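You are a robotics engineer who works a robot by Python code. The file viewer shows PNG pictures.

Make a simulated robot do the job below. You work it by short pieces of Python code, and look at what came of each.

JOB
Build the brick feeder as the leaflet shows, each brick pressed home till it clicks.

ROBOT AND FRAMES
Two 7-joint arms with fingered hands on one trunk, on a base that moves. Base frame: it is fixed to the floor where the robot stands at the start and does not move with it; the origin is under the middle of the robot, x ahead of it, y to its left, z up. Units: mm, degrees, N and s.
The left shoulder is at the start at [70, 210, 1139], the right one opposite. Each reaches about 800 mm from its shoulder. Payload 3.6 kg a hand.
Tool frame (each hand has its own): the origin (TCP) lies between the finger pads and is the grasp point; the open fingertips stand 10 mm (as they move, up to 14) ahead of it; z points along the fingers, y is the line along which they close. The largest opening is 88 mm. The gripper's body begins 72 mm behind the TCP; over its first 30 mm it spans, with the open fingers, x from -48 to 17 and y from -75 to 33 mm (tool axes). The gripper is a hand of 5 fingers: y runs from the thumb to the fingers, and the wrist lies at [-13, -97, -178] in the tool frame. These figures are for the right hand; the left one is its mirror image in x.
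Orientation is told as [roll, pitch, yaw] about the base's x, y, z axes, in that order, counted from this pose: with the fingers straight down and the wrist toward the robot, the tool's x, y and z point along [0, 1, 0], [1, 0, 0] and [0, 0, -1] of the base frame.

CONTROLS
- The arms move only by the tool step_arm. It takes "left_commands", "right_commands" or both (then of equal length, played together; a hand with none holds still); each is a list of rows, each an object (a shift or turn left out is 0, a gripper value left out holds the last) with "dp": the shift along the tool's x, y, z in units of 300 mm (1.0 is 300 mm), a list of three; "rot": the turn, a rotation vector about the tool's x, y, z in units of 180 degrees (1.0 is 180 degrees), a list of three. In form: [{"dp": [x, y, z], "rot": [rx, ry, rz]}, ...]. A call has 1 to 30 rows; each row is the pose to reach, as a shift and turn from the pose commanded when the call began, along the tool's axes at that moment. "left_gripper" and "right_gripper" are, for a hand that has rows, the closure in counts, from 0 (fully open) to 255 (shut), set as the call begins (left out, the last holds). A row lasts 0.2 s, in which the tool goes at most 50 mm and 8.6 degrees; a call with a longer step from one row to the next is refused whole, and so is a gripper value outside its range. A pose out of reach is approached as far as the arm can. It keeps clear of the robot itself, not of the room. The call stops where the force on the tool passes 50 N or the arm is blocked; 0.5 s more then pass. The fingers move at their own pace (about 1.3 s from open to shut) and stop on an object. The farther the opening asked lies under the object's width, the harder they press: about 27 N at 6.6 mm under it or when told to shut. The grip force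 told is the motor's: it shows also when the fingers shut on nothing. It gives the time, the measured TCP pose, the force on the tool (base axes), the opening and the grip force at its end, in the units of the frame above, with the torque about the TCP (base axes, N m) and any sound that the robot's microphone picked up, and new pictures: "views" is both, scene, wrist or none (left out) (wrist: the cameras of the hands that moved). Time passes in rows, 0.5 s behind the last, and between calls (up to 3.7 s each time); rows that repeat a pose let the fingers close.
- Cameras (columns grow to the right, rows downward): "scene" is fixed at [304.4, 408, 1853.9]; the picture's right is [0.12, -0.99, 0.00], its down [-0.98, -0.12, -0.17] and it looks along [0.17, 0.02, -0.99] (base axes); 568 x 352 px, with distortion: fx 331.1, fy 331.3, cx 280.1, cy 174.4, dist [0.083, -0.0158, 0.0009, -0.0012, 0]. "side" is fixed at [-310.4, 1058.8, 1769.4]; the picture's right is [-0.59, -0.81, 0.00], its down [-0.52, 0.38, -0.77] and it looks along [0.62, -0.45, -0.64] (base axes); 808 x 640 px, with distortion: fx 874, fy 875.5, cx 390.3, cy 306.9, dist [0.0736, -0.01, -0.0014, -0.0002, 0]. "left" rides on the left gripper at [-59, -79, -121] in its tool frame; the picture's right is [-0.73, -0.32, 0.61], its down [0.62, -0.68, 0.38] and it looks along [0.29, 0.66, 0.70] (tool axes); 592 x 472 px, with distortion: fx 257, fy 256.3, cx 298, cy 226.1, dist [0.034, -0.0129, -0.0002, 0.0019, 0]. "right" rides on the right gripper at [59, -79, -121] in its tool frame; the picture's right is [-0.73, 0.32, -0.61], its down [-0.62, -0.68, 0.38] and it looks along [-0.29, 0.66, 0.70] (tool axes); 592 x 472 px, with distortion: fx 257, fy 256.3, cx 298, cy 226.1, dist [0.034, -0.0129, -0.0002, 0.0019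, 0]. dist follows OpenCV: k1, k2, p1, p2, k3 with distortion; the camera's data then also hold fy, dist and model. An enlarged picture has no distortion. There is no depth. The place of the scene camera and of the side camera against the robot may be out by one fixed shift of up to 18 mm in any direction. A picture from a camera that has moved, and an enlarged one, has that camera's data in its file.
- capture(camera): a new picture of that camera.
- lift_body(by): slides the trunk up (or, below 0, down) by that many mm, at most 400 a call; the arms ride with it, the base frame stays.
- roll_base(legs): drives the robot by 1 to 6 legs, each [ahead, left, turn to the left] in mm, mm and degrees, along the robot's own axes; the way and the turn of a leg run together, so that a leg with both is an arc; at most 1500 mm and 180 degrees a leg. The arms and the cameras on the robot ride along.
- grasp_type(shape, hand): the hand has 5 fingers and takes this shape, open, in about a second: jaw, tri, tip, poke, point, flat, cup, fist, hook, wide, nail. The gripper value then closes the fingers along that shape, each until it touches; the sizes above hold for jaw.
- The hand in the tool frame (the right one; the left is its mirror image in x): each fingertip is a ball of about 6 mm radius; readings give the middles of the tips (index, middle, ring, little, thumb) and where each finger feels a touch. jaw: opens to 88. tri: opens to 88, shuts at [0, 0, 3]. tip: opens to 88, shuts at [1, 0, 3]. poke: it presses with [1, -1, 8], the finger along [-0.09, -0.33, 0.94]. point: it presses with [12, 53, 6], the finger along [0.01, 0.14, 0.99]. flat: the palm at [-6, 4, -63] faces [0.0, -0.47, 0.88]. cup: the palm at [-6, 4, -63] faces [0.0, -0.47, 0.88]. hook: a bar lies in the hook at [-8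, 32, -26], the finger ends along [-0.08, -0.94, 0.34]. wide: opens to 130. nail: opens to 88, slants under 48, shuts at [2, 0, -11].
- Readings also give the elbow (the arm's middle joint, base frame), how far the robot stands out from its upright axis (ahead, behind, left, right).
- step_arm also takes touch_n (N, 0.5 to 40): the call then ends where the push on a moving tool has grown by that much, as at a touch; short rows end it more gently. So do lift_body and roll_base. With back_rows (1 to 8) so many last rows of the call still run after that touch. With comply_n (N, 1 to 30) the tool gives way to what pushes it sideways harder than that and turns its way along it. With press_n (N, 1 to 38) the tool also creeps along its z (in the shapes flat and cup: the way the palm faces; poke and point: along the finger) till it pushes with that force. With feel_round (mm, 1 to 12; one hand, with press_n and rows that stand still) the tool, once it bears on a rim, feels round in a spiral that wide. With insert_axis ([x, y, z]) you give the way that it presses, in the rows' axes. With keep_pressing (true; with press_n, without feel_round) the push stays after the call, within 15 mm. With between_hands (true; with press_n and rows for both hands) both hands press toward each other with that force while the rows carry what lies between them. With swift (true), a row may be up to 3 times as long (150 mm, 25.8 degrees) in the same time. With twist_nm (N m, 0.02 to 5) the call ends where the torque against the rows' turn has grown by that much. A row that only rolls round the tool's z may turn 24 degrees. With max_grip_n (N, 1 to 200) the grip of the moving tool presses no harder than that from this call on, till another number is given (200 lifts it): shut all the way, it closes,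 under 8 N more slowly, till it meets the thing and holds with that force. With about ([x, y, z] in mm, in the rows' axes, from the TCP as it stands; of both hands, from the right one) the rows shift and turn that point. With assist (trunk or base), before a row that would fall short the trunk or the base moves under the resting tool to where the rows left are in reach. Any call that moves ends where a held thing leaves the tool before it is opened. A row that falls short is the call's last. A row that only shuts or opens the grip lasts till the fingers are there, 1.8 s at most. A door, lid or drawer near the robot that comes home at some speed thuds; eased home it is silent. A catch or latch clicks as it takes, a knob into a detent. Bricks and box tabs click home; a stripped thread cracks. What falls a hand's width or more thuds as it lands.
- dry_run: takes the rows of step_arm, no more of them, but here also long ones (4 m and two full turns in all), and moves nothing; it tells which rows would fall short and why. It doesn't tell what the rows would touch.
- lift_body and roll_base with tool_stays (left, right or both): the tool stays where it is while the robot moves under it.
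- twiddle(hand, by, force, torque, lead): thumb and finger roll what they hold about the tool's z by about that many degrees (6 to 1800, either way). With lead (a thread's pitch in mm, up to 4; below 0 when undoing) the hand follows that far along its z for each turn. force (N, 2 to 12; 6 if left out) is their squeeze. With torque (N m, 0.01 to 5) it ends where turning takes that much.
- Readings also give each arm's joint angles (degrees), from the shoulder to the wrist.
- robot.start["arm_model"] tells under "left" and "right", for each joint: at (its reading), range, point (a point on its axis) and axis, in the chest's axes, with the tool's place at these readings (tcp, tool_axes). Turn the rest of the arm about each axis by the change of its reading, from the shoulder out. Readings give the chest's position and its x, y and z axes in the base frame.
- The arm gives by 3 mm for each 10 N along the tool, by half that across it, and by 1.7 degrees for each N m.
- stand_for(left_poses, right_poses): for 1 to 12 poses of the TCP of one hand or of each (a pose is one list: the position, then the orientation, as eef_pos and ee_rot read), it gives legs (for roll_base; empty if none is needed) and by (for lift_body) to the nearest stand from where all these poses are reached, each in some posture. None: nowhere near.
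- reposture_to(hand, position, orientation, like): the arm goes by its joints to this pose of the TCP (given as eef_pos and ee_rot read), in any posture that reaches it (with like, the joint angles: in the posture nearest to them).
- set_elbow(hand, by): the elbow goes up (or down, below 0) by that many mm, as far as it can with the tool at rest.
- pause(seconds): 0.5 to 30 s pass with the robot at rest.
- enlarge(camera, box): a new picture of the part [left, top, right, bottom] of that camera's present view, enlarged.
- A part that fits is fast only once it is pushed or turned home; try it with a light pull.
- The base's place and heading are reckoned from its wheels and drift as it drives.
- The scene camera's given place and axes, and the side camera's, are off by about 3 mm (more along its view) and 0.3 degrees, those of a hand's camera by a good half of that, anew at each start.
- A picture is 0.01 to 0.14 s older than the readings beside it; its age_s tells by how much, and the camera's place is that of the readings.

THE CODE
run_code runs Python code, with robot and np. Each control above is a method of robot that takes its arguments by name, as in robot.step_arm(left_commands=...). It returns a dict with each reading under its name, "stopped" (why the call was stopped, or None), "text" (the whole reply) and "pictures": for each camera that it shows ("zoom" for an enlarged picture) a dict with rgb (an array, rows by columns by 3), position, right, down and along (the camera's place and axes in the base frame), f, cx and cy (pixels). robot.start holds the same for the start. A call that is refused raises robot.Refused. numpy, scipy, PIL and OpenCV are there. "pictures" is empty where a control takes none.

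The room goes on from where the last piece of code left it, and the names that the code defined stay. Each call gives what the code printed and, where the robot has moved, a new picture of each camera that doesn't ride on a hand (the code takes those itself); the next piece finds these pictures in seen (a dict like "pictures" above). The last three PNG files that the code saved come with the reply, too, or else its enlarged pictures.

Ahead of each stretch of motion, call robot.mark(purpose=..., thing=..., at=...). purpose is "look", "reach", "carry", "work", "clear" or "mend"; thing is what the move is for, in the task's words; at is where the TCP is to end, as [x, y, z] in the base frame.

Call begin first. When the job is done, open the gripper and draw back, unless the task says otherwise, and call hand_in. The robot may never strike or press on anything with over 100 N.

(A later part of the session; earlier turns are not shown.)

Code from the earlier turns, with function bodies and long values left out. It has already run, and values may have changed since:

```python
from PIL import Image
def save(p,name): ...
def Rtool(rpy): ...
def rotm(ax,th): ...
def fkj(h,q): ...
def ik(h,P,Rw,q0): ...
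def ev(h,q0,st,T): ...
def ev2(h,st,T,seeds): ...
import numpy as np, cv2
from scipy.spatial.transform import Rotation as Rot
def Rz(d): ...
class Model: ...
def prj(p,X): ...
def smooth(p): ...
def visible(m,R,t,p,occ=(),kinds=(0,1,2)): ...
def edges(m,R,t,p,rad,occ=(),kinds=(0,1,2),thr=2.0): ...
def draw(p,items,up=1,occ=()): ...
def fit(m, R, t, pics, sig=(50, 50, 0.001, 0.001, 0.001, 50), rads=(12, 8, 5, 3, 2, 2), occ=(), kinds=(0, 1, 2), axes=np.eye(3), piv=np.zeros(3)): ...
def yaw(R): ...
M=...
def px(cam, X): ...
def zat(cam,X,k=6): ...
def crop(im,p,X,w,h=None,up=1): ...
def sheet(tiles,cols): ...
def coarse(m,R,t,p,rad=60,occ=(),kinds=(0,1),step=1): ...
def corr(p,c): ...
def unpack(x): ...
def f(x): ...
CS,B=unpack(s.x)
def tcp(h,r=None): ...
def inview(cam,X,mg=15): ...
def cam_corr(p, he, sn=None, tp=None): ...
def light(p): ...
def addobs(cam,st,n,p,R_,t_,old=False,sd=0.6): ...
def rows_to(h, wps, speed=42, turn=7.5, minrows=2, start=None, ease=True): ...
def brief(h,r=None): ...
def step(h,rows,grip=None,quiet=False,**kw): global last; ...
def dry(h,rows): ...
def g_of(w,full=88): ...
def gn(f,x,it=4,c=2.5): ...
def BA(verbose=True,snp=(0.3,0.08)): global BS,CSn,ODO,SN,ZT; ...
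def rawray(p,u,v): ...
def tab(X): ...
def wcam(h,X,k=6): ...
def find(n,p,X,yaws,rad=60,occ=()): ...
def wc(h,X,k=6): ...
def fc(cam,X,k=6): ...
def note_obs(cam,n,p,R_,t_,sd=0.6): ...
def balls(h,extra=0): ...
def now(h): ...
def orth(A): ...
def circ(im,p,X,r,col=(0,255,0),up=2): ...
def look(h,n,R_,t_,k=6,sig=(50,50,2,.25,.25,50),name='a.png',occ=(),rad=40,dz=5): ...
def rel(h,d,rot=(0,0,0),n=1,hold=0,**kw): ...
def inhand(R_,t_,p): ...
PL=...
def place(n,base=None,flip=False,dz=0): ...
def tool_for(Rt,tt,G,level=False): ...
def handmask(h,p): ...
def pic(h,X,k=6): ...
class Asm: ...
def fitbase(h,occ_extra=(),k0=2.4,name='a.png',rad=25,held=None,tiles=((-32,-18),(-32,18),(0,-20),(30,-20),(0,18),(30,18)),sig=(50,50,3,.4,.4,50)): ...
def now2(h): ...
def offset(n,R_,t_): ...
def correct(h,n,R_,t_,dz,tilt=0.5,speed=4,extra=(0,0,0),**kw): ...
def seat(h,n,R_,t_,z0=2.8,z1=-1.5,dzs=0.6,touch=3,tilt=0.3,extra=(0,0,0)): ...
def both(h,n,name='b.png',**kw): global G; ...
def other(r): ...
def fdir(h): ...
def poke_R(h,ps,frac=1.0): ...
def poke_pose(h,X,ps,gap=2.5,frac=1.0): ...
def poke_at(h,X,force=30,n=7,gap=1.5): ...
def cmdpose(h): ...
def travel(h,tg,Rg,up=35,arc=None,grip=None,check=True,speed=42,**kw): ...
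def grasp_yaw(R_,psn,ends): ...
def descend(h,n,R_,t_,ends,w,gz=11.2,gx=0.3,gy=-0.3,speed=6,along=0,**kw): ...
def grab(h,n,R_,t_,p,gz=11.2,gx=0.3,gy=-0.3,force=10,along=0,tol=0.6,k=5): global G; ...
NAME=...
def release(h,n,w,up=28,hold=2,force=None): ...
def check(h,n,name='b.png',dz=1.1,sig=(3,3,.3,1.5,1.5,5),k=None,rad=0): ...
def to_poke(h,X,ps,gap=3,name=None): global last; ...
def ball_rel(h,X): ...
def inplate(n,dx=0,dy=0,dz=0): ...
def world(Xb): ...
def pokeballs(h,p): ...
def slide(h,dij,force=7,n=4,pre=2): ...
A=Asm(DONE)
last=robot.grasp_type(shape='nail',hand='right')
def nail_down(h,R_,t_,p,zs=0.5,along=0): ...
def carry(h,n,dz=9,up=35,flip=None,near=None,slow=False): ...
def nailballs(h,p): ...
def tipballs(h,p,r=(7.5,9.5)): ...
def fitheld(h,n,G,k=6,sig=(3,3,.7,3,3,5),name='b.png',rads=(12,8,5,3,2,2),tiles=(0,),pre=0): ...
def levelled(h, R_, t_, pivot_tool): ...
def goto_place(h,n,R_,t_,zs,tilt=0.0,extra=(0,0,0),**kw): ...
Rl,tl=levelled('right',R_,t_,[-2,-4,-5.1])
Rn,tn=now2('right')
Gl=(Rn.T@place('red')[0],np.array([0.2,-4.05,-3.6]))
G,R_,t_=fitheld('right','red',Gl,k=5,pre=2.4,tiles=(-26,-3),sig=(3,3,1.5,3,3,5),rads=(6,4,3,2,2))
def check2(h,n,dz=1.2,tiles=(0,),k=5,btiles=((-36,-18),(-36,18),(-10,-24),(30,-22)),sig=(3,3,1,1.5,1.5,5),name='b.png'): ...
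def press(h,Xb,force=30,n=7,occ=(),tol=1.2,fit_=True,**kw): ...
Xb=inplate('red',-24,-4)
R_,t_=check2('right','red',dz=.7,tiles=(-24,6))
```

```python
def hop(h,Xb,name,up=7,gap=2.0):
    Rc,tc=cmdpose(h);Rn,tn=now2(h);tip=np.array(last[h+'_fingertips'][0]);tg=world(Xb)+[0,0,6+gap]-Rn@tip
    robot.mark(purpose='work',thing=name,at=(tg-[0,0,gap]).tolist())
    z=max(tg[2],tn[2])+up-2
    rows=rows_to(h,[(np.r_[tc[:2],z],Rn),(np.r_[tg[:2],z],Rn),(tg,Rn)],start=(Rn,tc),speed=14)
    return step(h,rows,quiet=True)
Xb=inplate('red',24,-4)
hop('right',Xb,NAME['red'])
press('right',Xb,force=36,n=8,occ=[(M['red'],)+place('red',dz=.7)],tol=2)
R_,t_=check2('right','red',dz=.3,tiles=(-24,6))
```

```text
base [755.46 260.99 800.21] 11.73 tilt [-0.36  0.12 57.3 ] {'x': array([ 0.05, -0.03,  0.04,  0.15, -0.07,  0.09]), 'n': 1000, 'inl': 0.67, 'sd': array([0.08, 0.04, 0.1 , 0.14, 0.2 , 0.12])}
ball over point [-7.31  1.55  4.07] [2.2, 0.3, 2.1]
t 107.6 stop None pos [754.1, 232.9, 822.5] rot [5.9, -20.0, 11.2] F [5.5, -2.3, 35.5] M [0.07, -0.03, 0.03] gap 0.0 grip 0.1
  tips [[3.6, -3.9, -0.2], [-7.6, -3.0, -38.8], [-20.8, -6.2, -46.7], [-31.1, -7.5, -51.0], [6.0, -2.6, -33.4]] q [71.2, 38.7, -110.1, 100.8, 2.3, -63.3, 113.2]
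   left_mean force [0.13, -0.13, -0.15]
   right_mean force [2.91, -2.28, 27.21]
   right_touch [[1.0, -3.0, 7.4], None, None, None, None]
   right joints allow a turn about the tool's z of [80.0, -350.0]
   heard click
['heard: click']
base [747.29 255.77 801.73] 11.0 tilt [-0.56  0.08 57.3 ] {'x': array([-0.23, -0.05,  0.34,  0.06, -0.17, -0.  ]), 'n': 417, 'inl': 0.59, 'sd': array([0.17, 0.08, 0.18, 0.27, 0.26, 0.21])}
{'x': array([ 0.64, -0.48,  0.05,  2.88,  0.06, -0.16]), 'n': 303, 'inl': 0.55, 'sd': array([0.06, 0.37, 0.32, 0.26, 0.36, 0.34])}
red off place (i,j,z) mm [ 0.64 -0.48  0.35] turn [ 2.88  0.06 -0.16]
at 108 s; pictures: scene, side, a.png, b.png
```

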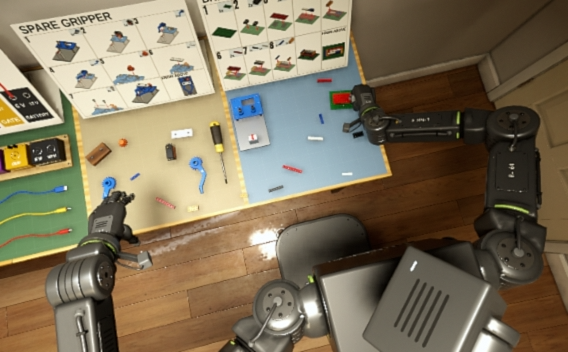

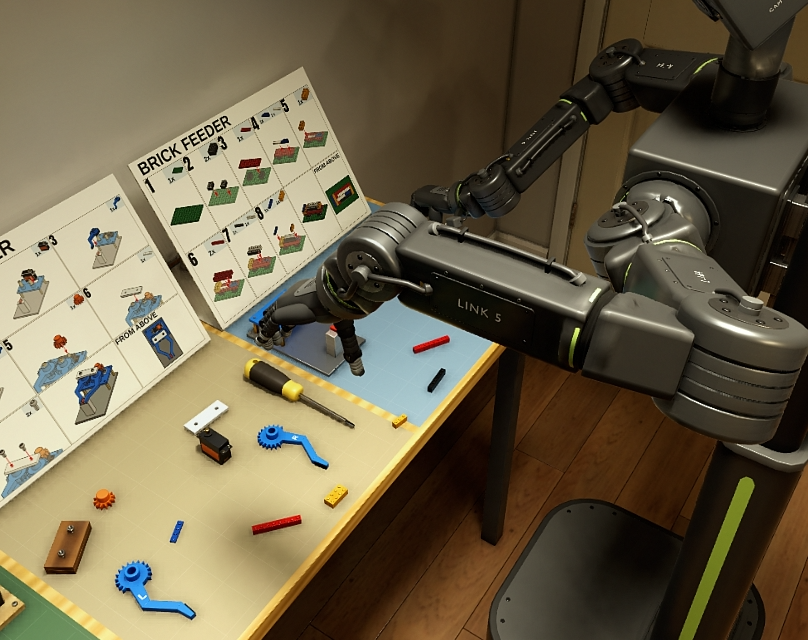

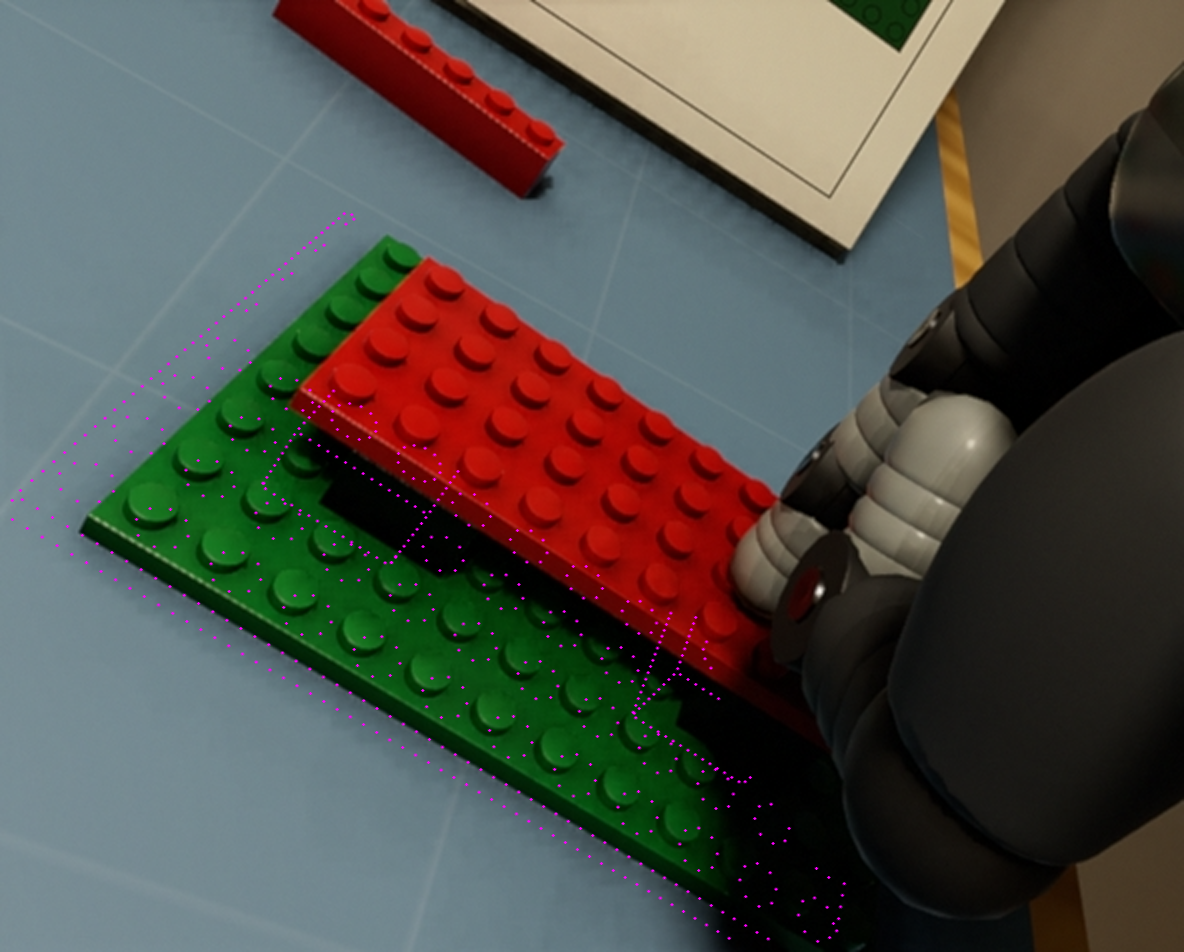

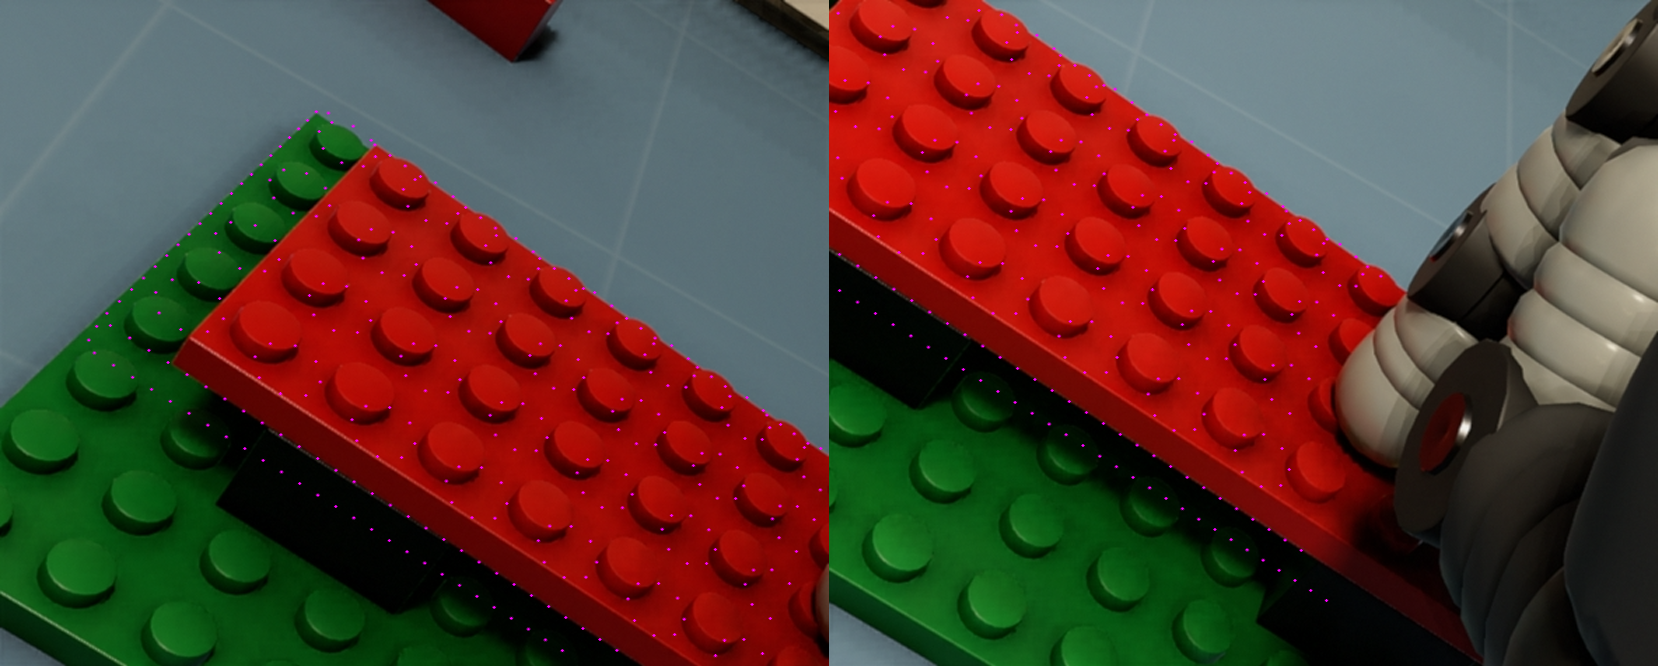

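```python
DONE=['blk1','blk2','red'];A=Asm(DONE)
Rb,tb,p0=fitbase('right',rad=50,name='b.png')
def cmdpose(h):
    Rn,tn=now2(h);F=np.array(last[h+'_wrist_force']);F=F if np.linalg.norm(F)>2.5 else 0*F
    return Rn,tn-F*[0.15,0.15,0.42]
def travel(h,tg,Rg,up=35,arc=None,grip=None,speed=42,clear=10,**kw):
    Rn,tn=cmdpose(h);ta=now2(h)[1];zc_=arc if arc is not None else max(ta[2]+up,tg[2]+5)
    z1=ta[2]-tn[2]+clear;pre=list(np.linspace(0,z1,max(1,int(np.ceil(z1/13)))+1)[1:]);t1=tn+[0,0,z1];d=(tg-tn)*[1,1,0]
    def sl(s_): return Rot.from_rotvec(Rot.from_matrix(Rg@Rn.T).as_rotvec()*s_).as_matrix()@Rn
    wps=[(t1+[0,0,max(5,(zc_-t1[2])*.6)],Rn),(np.r_[(tn+.2*d)[:2],zc_],sl(.2)),(np.r_[(tn+.85*d)[:2],zc_],sl(.87)),(tg,Rg)]
    rows=rows_to(h,wps,start=(Rn,t1),speed=speed);off=Rn.T@[0,0,z1]/300
    rows=[dict(dp=(Rn.T@[0,0,z]/300).tolist()) for z in pre]+[dict(dp=(np.array(w['dp'])+off).tolist(),rot=w['rot']) for w in rows]
    d_=robot.dry_run(**{h+'_commands':rows})['text']
    if not d_.startswith('every row'): print(d_);raise RuntimeError('out of reach')
    print(len(rows),'rows');return step(h,rows,grip=grip,**kw)
ps_=yaw(B['slope'][0])+90;print(ps_)
tg=B['slope'][1]+B['slope'][0]@[5,0,0]
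robot.mark(purpose='reach',thing=NAME['slope'],at=(tg+[0,0,11]).tolist())
travel('right',tg+[0,0,40],Rtool([0,0,ps_]),up=40)
last=robot.grasp_type(shape='tip',hand='right');brief('right')
R_,t_,p=look('right','slope',*B['slope'],k=5,rad=60)
```

```text
base [752.08 249.6  799.91] 10.89 tilt [ 0.02  0.28 57.3 ] {'x': array([-0.16,  0.07,  0.1 , -0.14,  0.3 , -0.07]), 'n': 1348, 'inl': 0.7, 'sd': array([0.1 , 0.05, 0.09, 0.13, 0.1 , 0.12])}
112.95254601771772
18 rows
t 111.8 stop None pos [682.9, 322.0, 836.7] rot [1.0, 0.0, 113.1] F [-0.6, -0.5, -0.4] M [0.02, 0.0, 0.0] gap 0.0 grip 0.0
  tips [[1.7, 0.3, 2.7], [-7.6, -3.0, -38.8], [-20.8, -6.2, -46.7], [-31.1, -7.5, -51.0], [6.0, -2.6, -33.4]] q [97.0, 13.7, -141.2, 71.2, -6.3, 34.9, 87.9]
   right joints allow a turn about the tool's z of [30.0, -40.0]
t 112.7 stop None pos [683.1, 322.0, 836.6] rot [1.0, 0.0, 113.0] F [0.4, 0.2, 0.0] M [0.0, 0.01, 0.01] gap 78.9 grip 0.1
  tips [[0.4, 47.9, 2.6], [-7.6, -3.0, -38.8], [-20.8, -6.2, -46.7], [-31.1, -7.5, -51.0], [-0.6, -48.0, 1.2]] q [97.0, 13.7, -141.2, 71.2, -6.3, 34.8, 87.8]
slope [676.51 320.44 799.75] 23.29 {'x': array([-0.03, -0.47,  0.63, -0.01, -0.01,  0.34]), 'n': 148, 'inl': 0.87, 'sd': array([0.07, 0.3 , 0.51, 0.24, 0.24, 0.27])}
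  tool [683.4  323.25 837.7 ] [  0.85   0.02 112.96] in tool [ 6.87  0.11 38.05] rel yaw -89.67
at 113 s; pictures: scene, side, b.png, a.png
```

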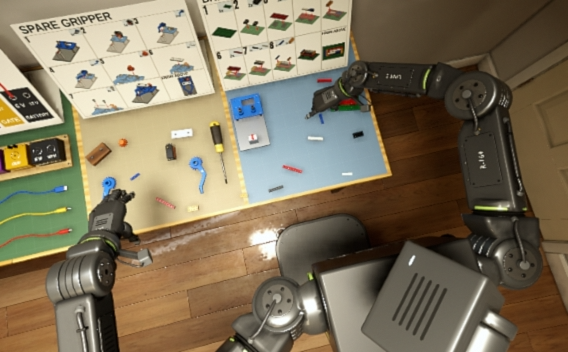

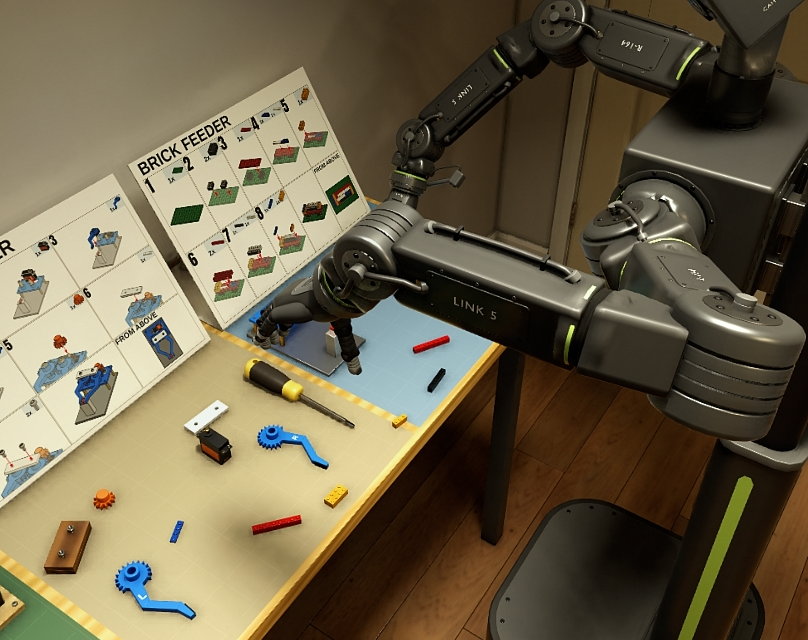

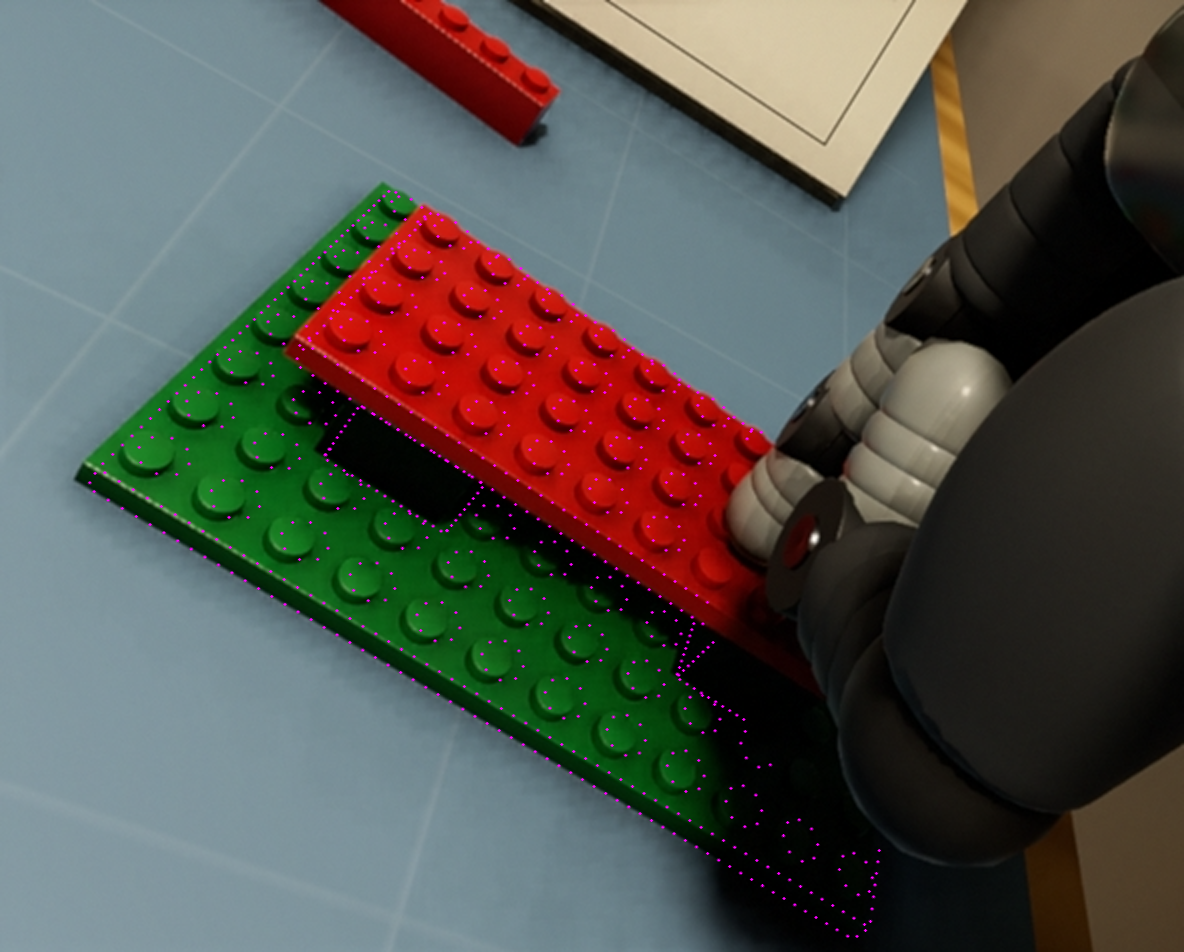

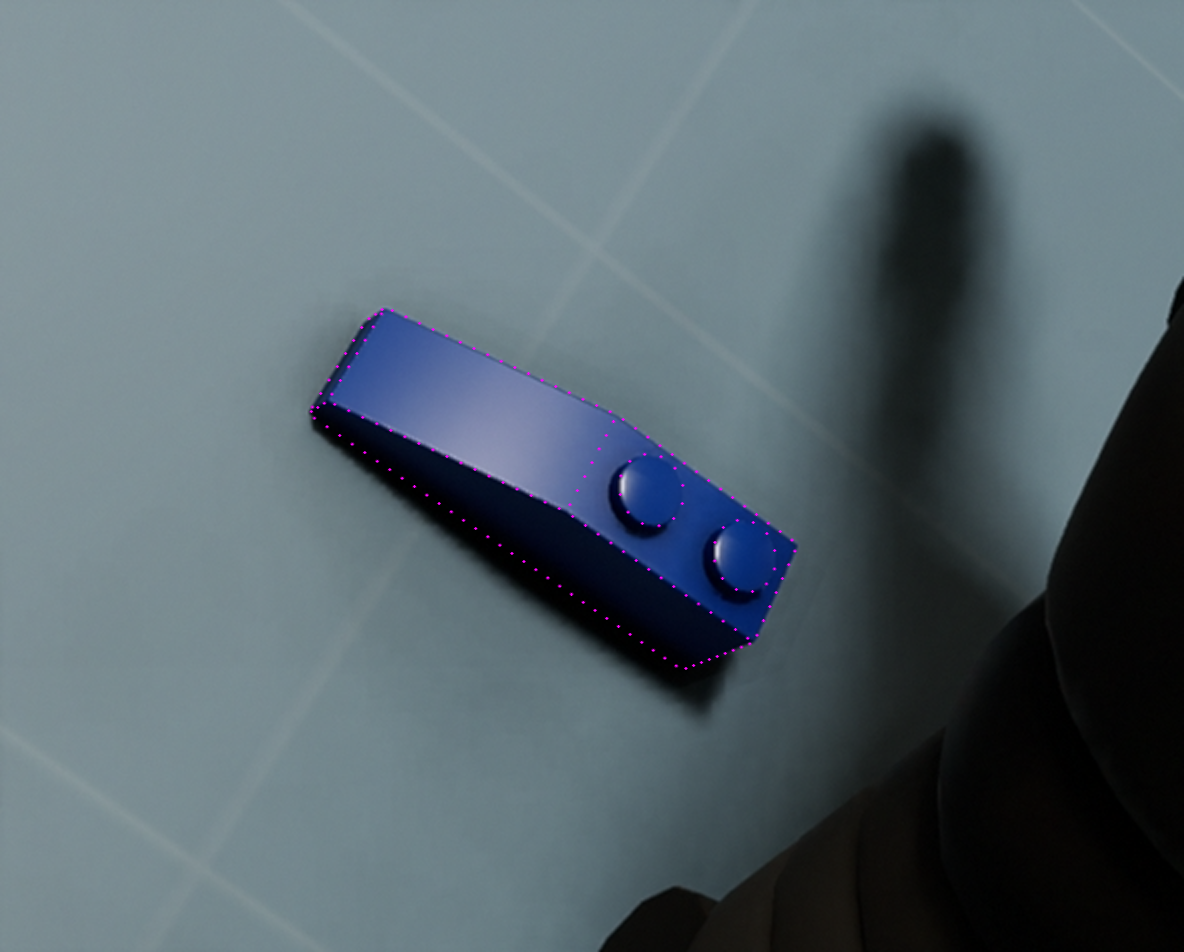

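```python
descend('right','slope',R_,t_,False,17,gz=11.6,gx=0.3,gy=-0.3,speed=4.5,along=4.5)
R_,t_,p=look('right','slope',R_,t_,k=5)
```

```text
t 115.1 stop None pos [680.0, 322.4, 809.9] rot [0.3, -0.2, 113.3] F [-0.8, -0.3, -0.5] M [0.0, -0.02, -0.03] gap 18.1 grip 0.1
  tips [[0.6, 10.5, 1.8], [-8.2, -2.5, -41.4], [-20.7, -5.9, -48.2], [-30.8, -6.3, -53.0], [-0.3, -13.1, 1.0]] q [88.7, 16.9, -131.4, 68.4, -22.3, 34.9, 94.6]
   right joints allow a turn about the tool's z of [30.0, -40.0]
slope [676.44 319.79 799.15] 23.96 {'x': array([-0.07,  0.28, -0.6 ,  0.01, -0.  ,  0.67]), 'n': 81, 'inl': 0.94, 'sd': array([0.07, 0.6 , 0.86, 0.25, 0.25, 0.42])}
  tool [680.79 322.58 810.04] [  0.21  -0.11 113.52] in tool [ 5.06 -0.85 10.91] rel yaw -89.57
at 115 s; pictures: scene, side, a.png
```

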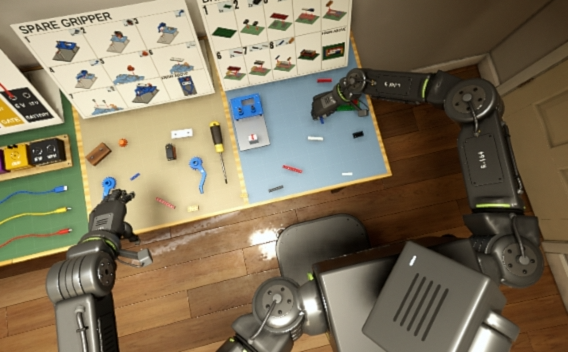

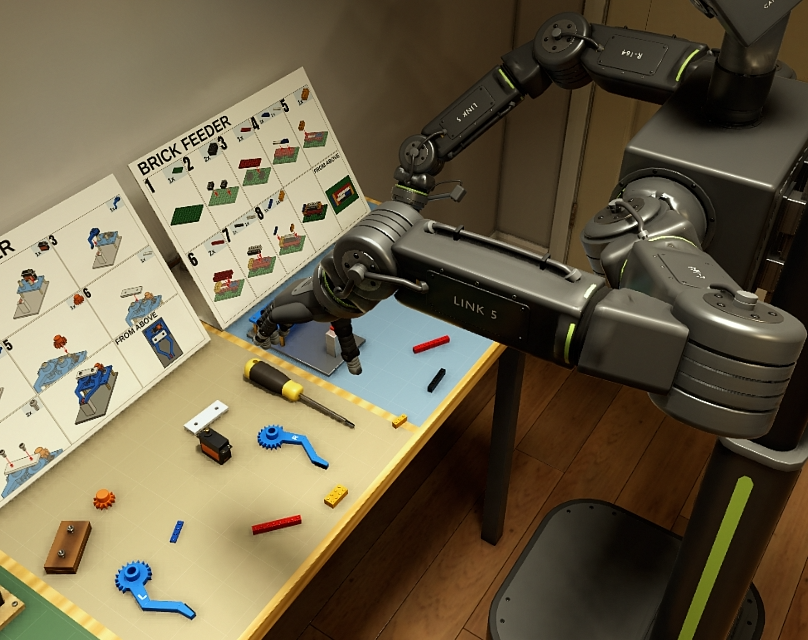

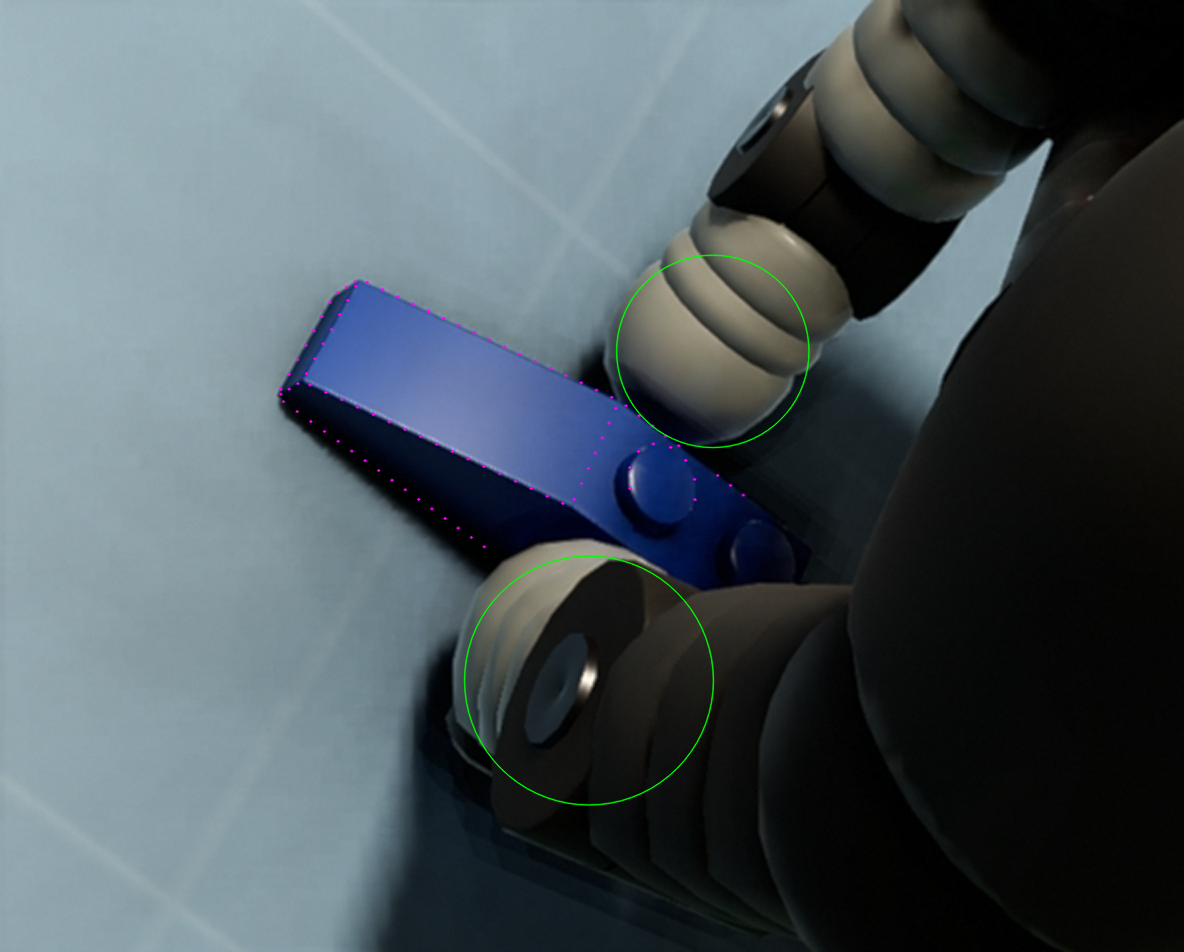

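```python
def fitbase(h,occ_extra=(),k0=2.4,name='a.png',rad=30,held=None,tiles=((-32,-18),(-32,18),(0,-20),(30,-20),(0,18),(30,18)),sig=(50,50,3,.4,.4,50),yaws=(0,),quiet=False):
    Rb,tb=B['base'];Rb=Rz(yaw(Rb));p0=pic(h,tb+[0,0,12],k0);oc=tipballs(h,p0)+list(occ_extra)
    if held: oc.append((M[held[0]],p0['tool'][0]@held[1][0],p0['tool'][1]+p0['tool'][0]@held[1][1]))
    if rad:
        c=[(a,)+coarse(A,Rz(a)@Rb,tb,p0,rad=rad,occ=oc,kinds=(1,)) for a in yaws];a,tb,s_=max(c,key=lambda v:v[2]);Rb=Rz(a)@Rb
    Rb,tb,inf=fit(A,Rb,tb,[p0],occ=oc,sig=sig,rads=(10,8,6,5,4),kinds=(1,))
    Rb,tb,inf=fit(A,Rz(yaw(Rb)),tb,[p0],occ=oc,sig=sig,rads=(4,3,2,2))
    ps=[pic(h,tb+Rb@np.array([x,y,10.]),5) for x,y in tiles]
    Rb,tb,inf=fit(A,Rb,tb,ps,occ=oc,sig=sig,rads=(5,4,3,2,2));print('base',tb,round(yaw(Rb)+90,2),'tilt',Rb[:2,2]*57.3,{k:inf[k] for k in('n','inl','sd')})
    B['base']=(Rb,tb)
    if name: Image.fromarray(draw(p0,[(A,Rb,tb)],2,occ=oc)).save(name)
    return Rb,tb,p0
rel('right',[0.3,-0.2,0.9],n=1,quiet=True)
rel('right',[0,0,0],n=3,grip=255,max_grip_n=10)
R_,t_,p=look('right','slope',R_,t_,k=5,sig=(50,50,1,2,2,50),rad=25);G=inhand(R_,t_,p)
```

```text
t 117.6 stop None pos [678.3, 321.9, 809.3] rot [0.3, -0.2, 113.3] F [0.7, -0.4, -0.6] M [-0.04, 0.0, 0.01] gap 1.8 grip 9.6
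  tips [[2.2, 1.1, 2.7], [-6.5, -3.0, -47.6], [-20.6, -6.2, -53.2], [-30.1, -6.2, -58.1], [-10.9, -0.9, -1.2]] q [88.7, 17.0, -131.4, 68.5, -22.3, 34.8, 94.5]
   left_mean force [-0.04, -0.14, 0.14]
   right_mean force [0.14, 0.28, 1.37]
   right_touch [[-1.0, 2.9, 3.1], None, None, None, [-8.3, -0.9, -0.1]]
   right joints allow a turn about the tool's z of [30.0, -40.0]
slope [677.99 320.21 799.14] 24.67 {'x': array([-2.05, -1.13, -0.01, -0.21,  0.09,  0.71]), 'n': 21, 'inl': 0.9, 'sd': array([0.36, 0.79, 0.99, 1.52, 1.56, 1.53])}
  tool [680.57 322.86 810.32] [  0.34  -0.2  113.35] in tool [ 3.35 -1.45 11.2 ] rel yaw -88.68
at 118 s; pictures: scene, side, a.png
```

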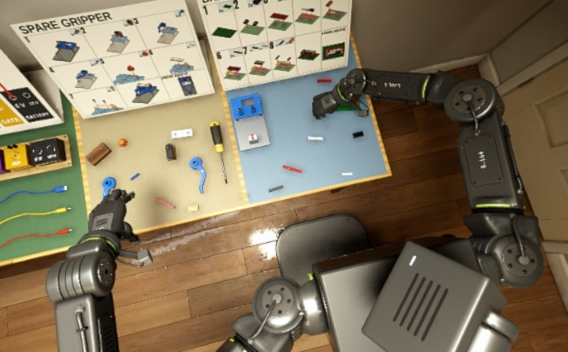

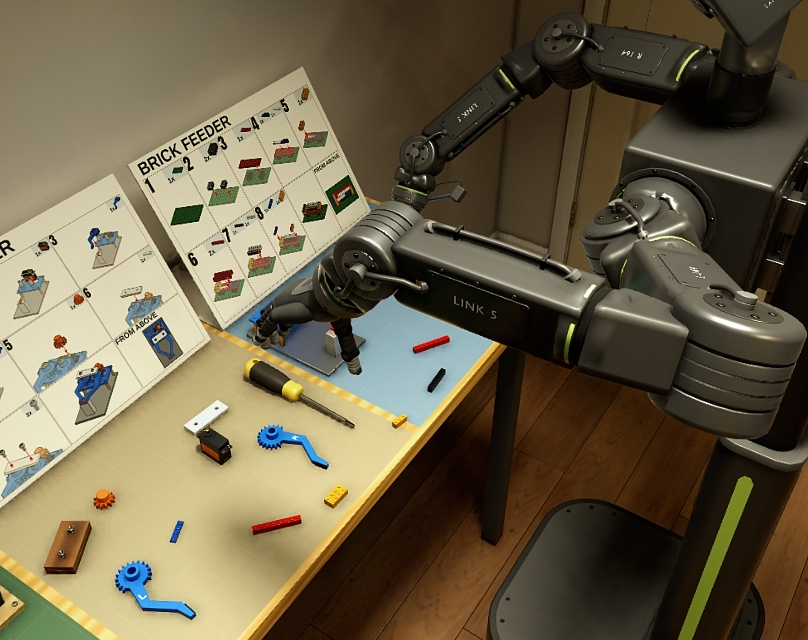

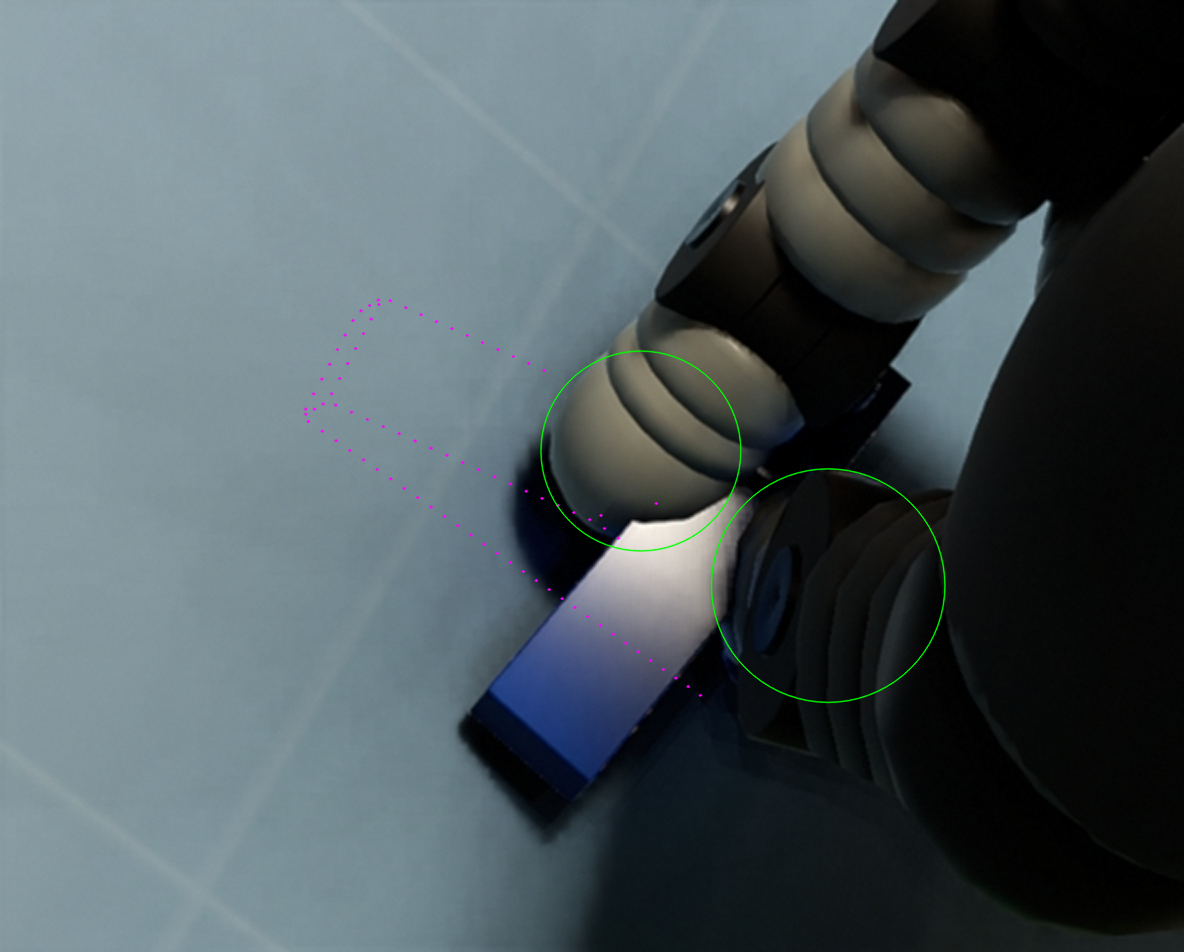

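```python
p=pic('right',t_+[0,0,5],4.5);Rn,tn=p['tool'];tp=np.array(last['right_fingertips'])
oc=[('ball',tn+Rn@(tp[0]+[0,.35*s_,-s_]),7) for s_ in(0,4,8,12,16,20)]+[('ball',tn+Rn@(tp[4]+[0,-.3*s_,-s_]),8) for s_ in(0,4,8,12,16,20)]
res=[]
for a in range(80,125,5):
    t1,s_=coarse(M['slope'],Rz(a),np.r_[(tn+Rn@[-4,-2,0])[:2],799.6],p,rad=50,occ=oc);res.append((s_,a,t1))
s_,a,t1=max(res,key=lambda v:v[0])
R1,t1,inf=fit(M['slope'],Rz(a),t1,[p],occ=oc,sig=(9,9,1.5,8,8,20),rads=(14,12,10,8,5,3,2,2));print(a,t1,yaw(R1),R1[:,2],inf,Rn.T@(t1-tn))
Image.fromarray(draw(p,[(M['slope'],R1,t1)],2,occ=oc)).save('a.png')
save(zat('side',t1,6),'b.png')
```

```text
105 [686.42 324.89 799.68] 97.84836349878806 [-0.24  0.    0.97] {'x': array([  2.66,  -0.15,   0.08,   0.77, -14.02,  -6.87]), 'n': 56, 'inl': 0.93, 'sd': array([0.37, 0.9 , 1.25, 3.25, 1.78, 0.92])} [-6.24 -0.5  10.61]
at 118 s; pictures: a.png, b.png
```

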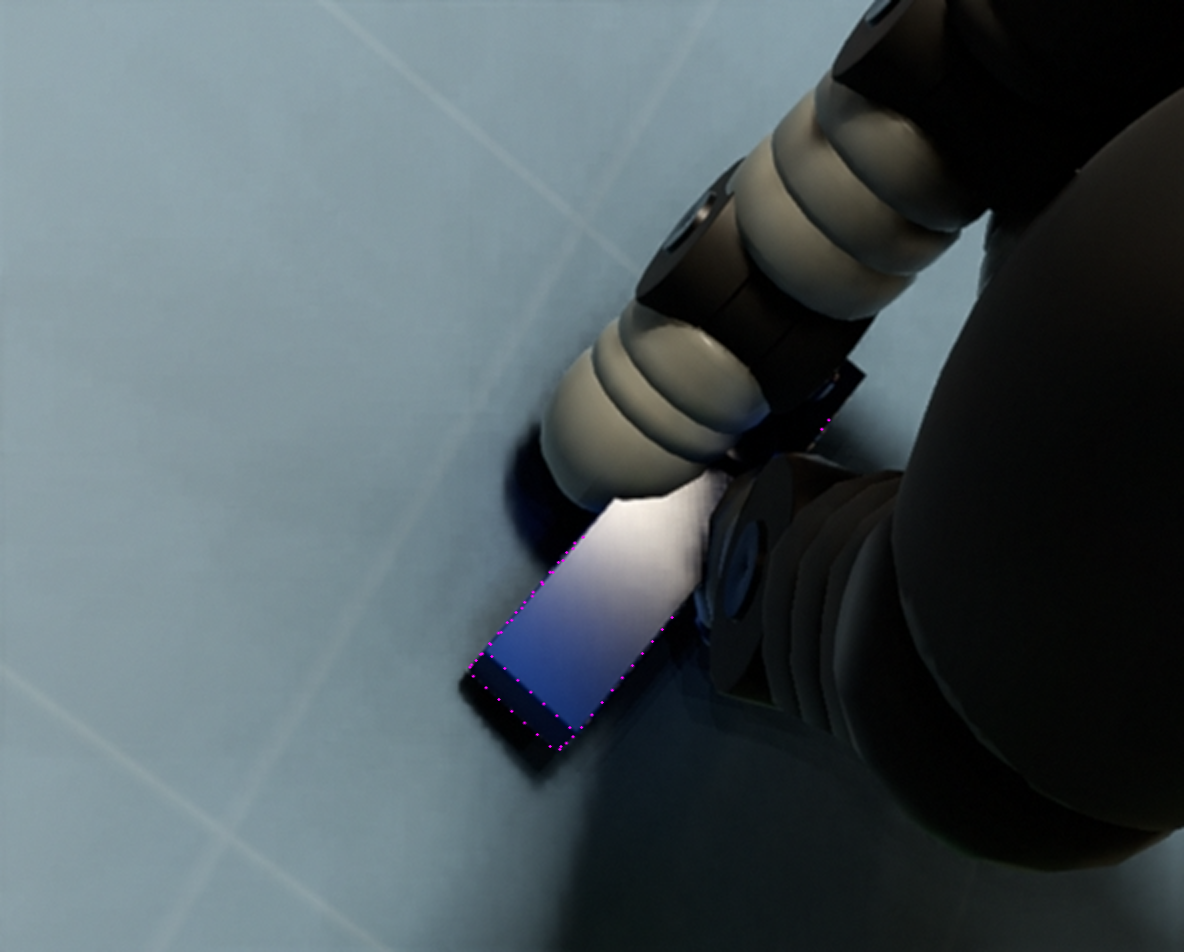

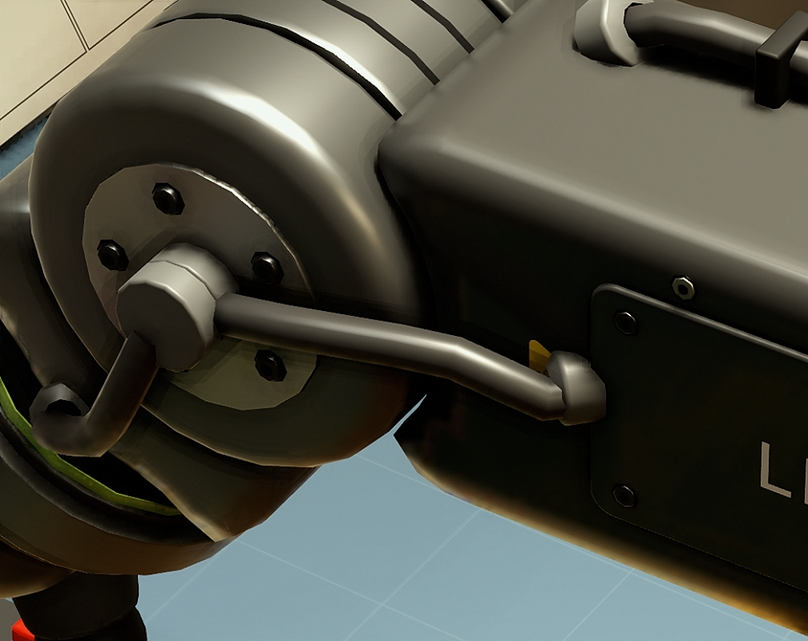

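```python
robot.mark(purpose='mend',thing=NAME['slope'],at=last['right_eef_pos'])
rel('right',[0,0,0],n=3,grip=255,max_grip_n=2.5)
save(pic('right',t1+[0,0,5],4.5),'a.png')
```

```text
t 118.8 stop None pos [678.2, 321.9, 809.7] rot [0.3, -0.2, 113.3] F [-0.2, -0.7, 2.3] M [-0.02, 0.03, 0.01] gap 0.1 grip 2.9
  tips [[0.5, 4.8, 3.0], [-7.0, -3.2, -46.3], [-20.1, -5.0, -51.9], [-31.6, -6.3, -56.6], [-5.4, -9.0, 1.6]] q [88.7, 17.0, -131.4, 68.5, -22.3, 34.8, 94.6]
   left_mean force [-0.03, 0.17, -0.13]
   right_mean force [-0.1, 0.12, 0.2]
   right_touch [[1.0, 2.7, 5.4], None, None, None, [-4.6, -4.5, 1.7]]
   right joints allow a turn about the tool's z of [30.0, -40.0]
at 119 s; pictures: scene, side, a.png
```

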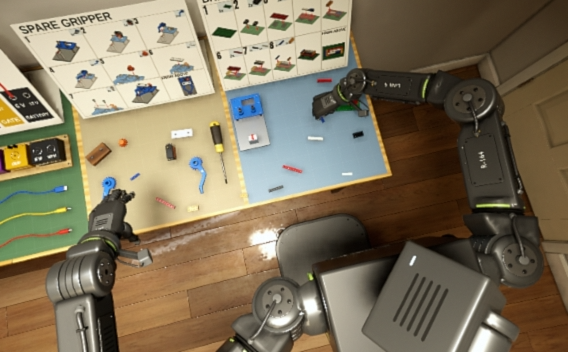

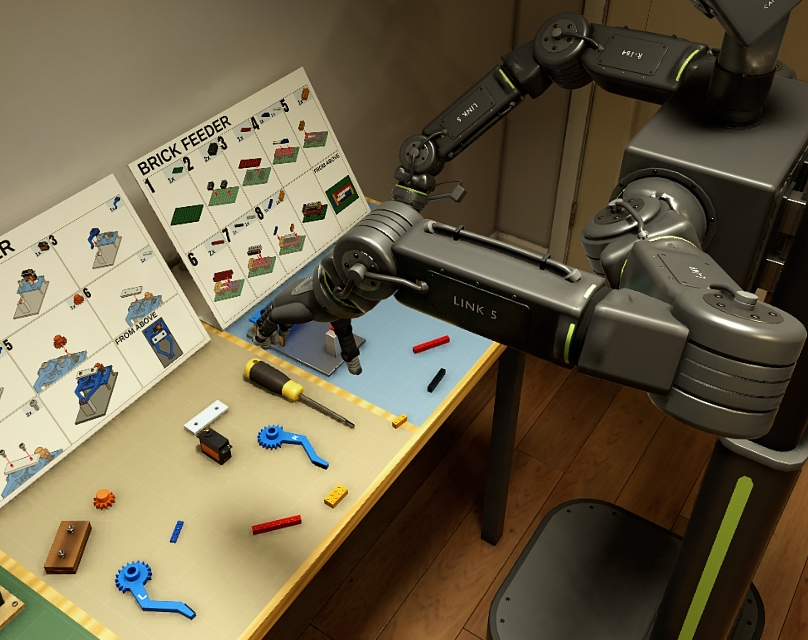

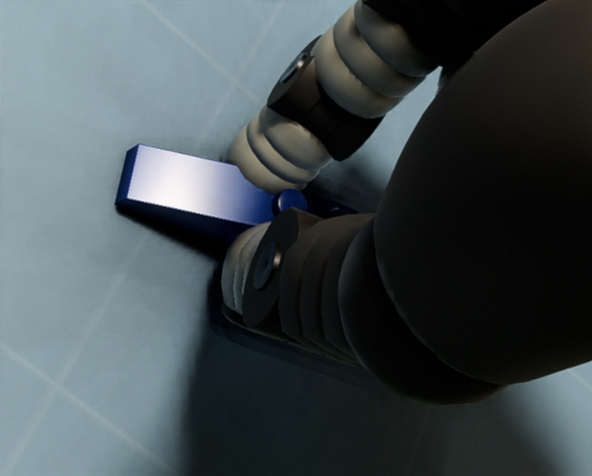

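```python
Rn,tn=now2('right')
step('right',[dict(dp=(Rn.T@[0,0,z]/300).tolist()) for z in(0,0,2,8,17,25)],grip=g_of(26))
last=robot.grasp_type(shape='tri',hand='right');brief('right')
p=pic('right',B['slope'][1]+[0,0,5],4)
res=[]
for a in range(10,60,4):
    t1,s_=coarse(M['slope'],Rz(a),B['slope'][1],p,rad=60);res.append((s_,a,t1))
s_,a,t1=max(res,key=lambda v:v[0])
R_,t_,p=look('right','slope',Rz(a),t1,k=5)
```

```text
t 121.7 stop None pos [680.5, 321.7, 835.6] rot [0.3, -0.2, 113.3] F [0.0, -0.5, 0.0] M [0.01, 0.0, 0.0] gap 25.6 grip 0.0
  tips [[0.2, 19.1, 3.0], [-7.5, -3.9, -39.2], [-21.2, -5.3, -46.6], [-31.3, -6.9, -51.6], [-0.1, -20.4, 2.1]] q [92.7, 18.1, -132.0, 72.0, -22.3, 35.1, 96.8]
   right joints allow a turn about the tool's z of [30.0, -50.0]
t 122.6 stop None pos [680.4, 321.8, 835.7] rot [0.3, -0.2, 113.3] F [-0.5, 0.7, -0.1] M [-0.01, 0.02, -0.01] gap 85.5 grip 0.0
  tips [[6.3, 46.7, 2.9], [-8.2, 46.8, 3.5], [-21.2, -5.3, -46.6], [-31.3, -6.9, -51.6], [-0.5, -48.8, 2.3]] q [92.7, 18.1, -132.0, 72.0, -22.3, 35.1, 96.8]
slope [678.81 320.11 798.66] 34.58 {'x': array([-0.06,  0.13, -0.45, -0.02, -0.03,  0.58]), 'n': 144, 'inl': 0.86, 'sd': array([0.09, 0.32, 0.53, 0.24, 0.24, 0.26])}
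  tool [680.63 322.74 835.73] [  0.23  -0.27 113.46] in tool [ 2.57 -1.86 37.07] rel yaw -78.87
at 123 s; pictures: scene, side, a.png
```

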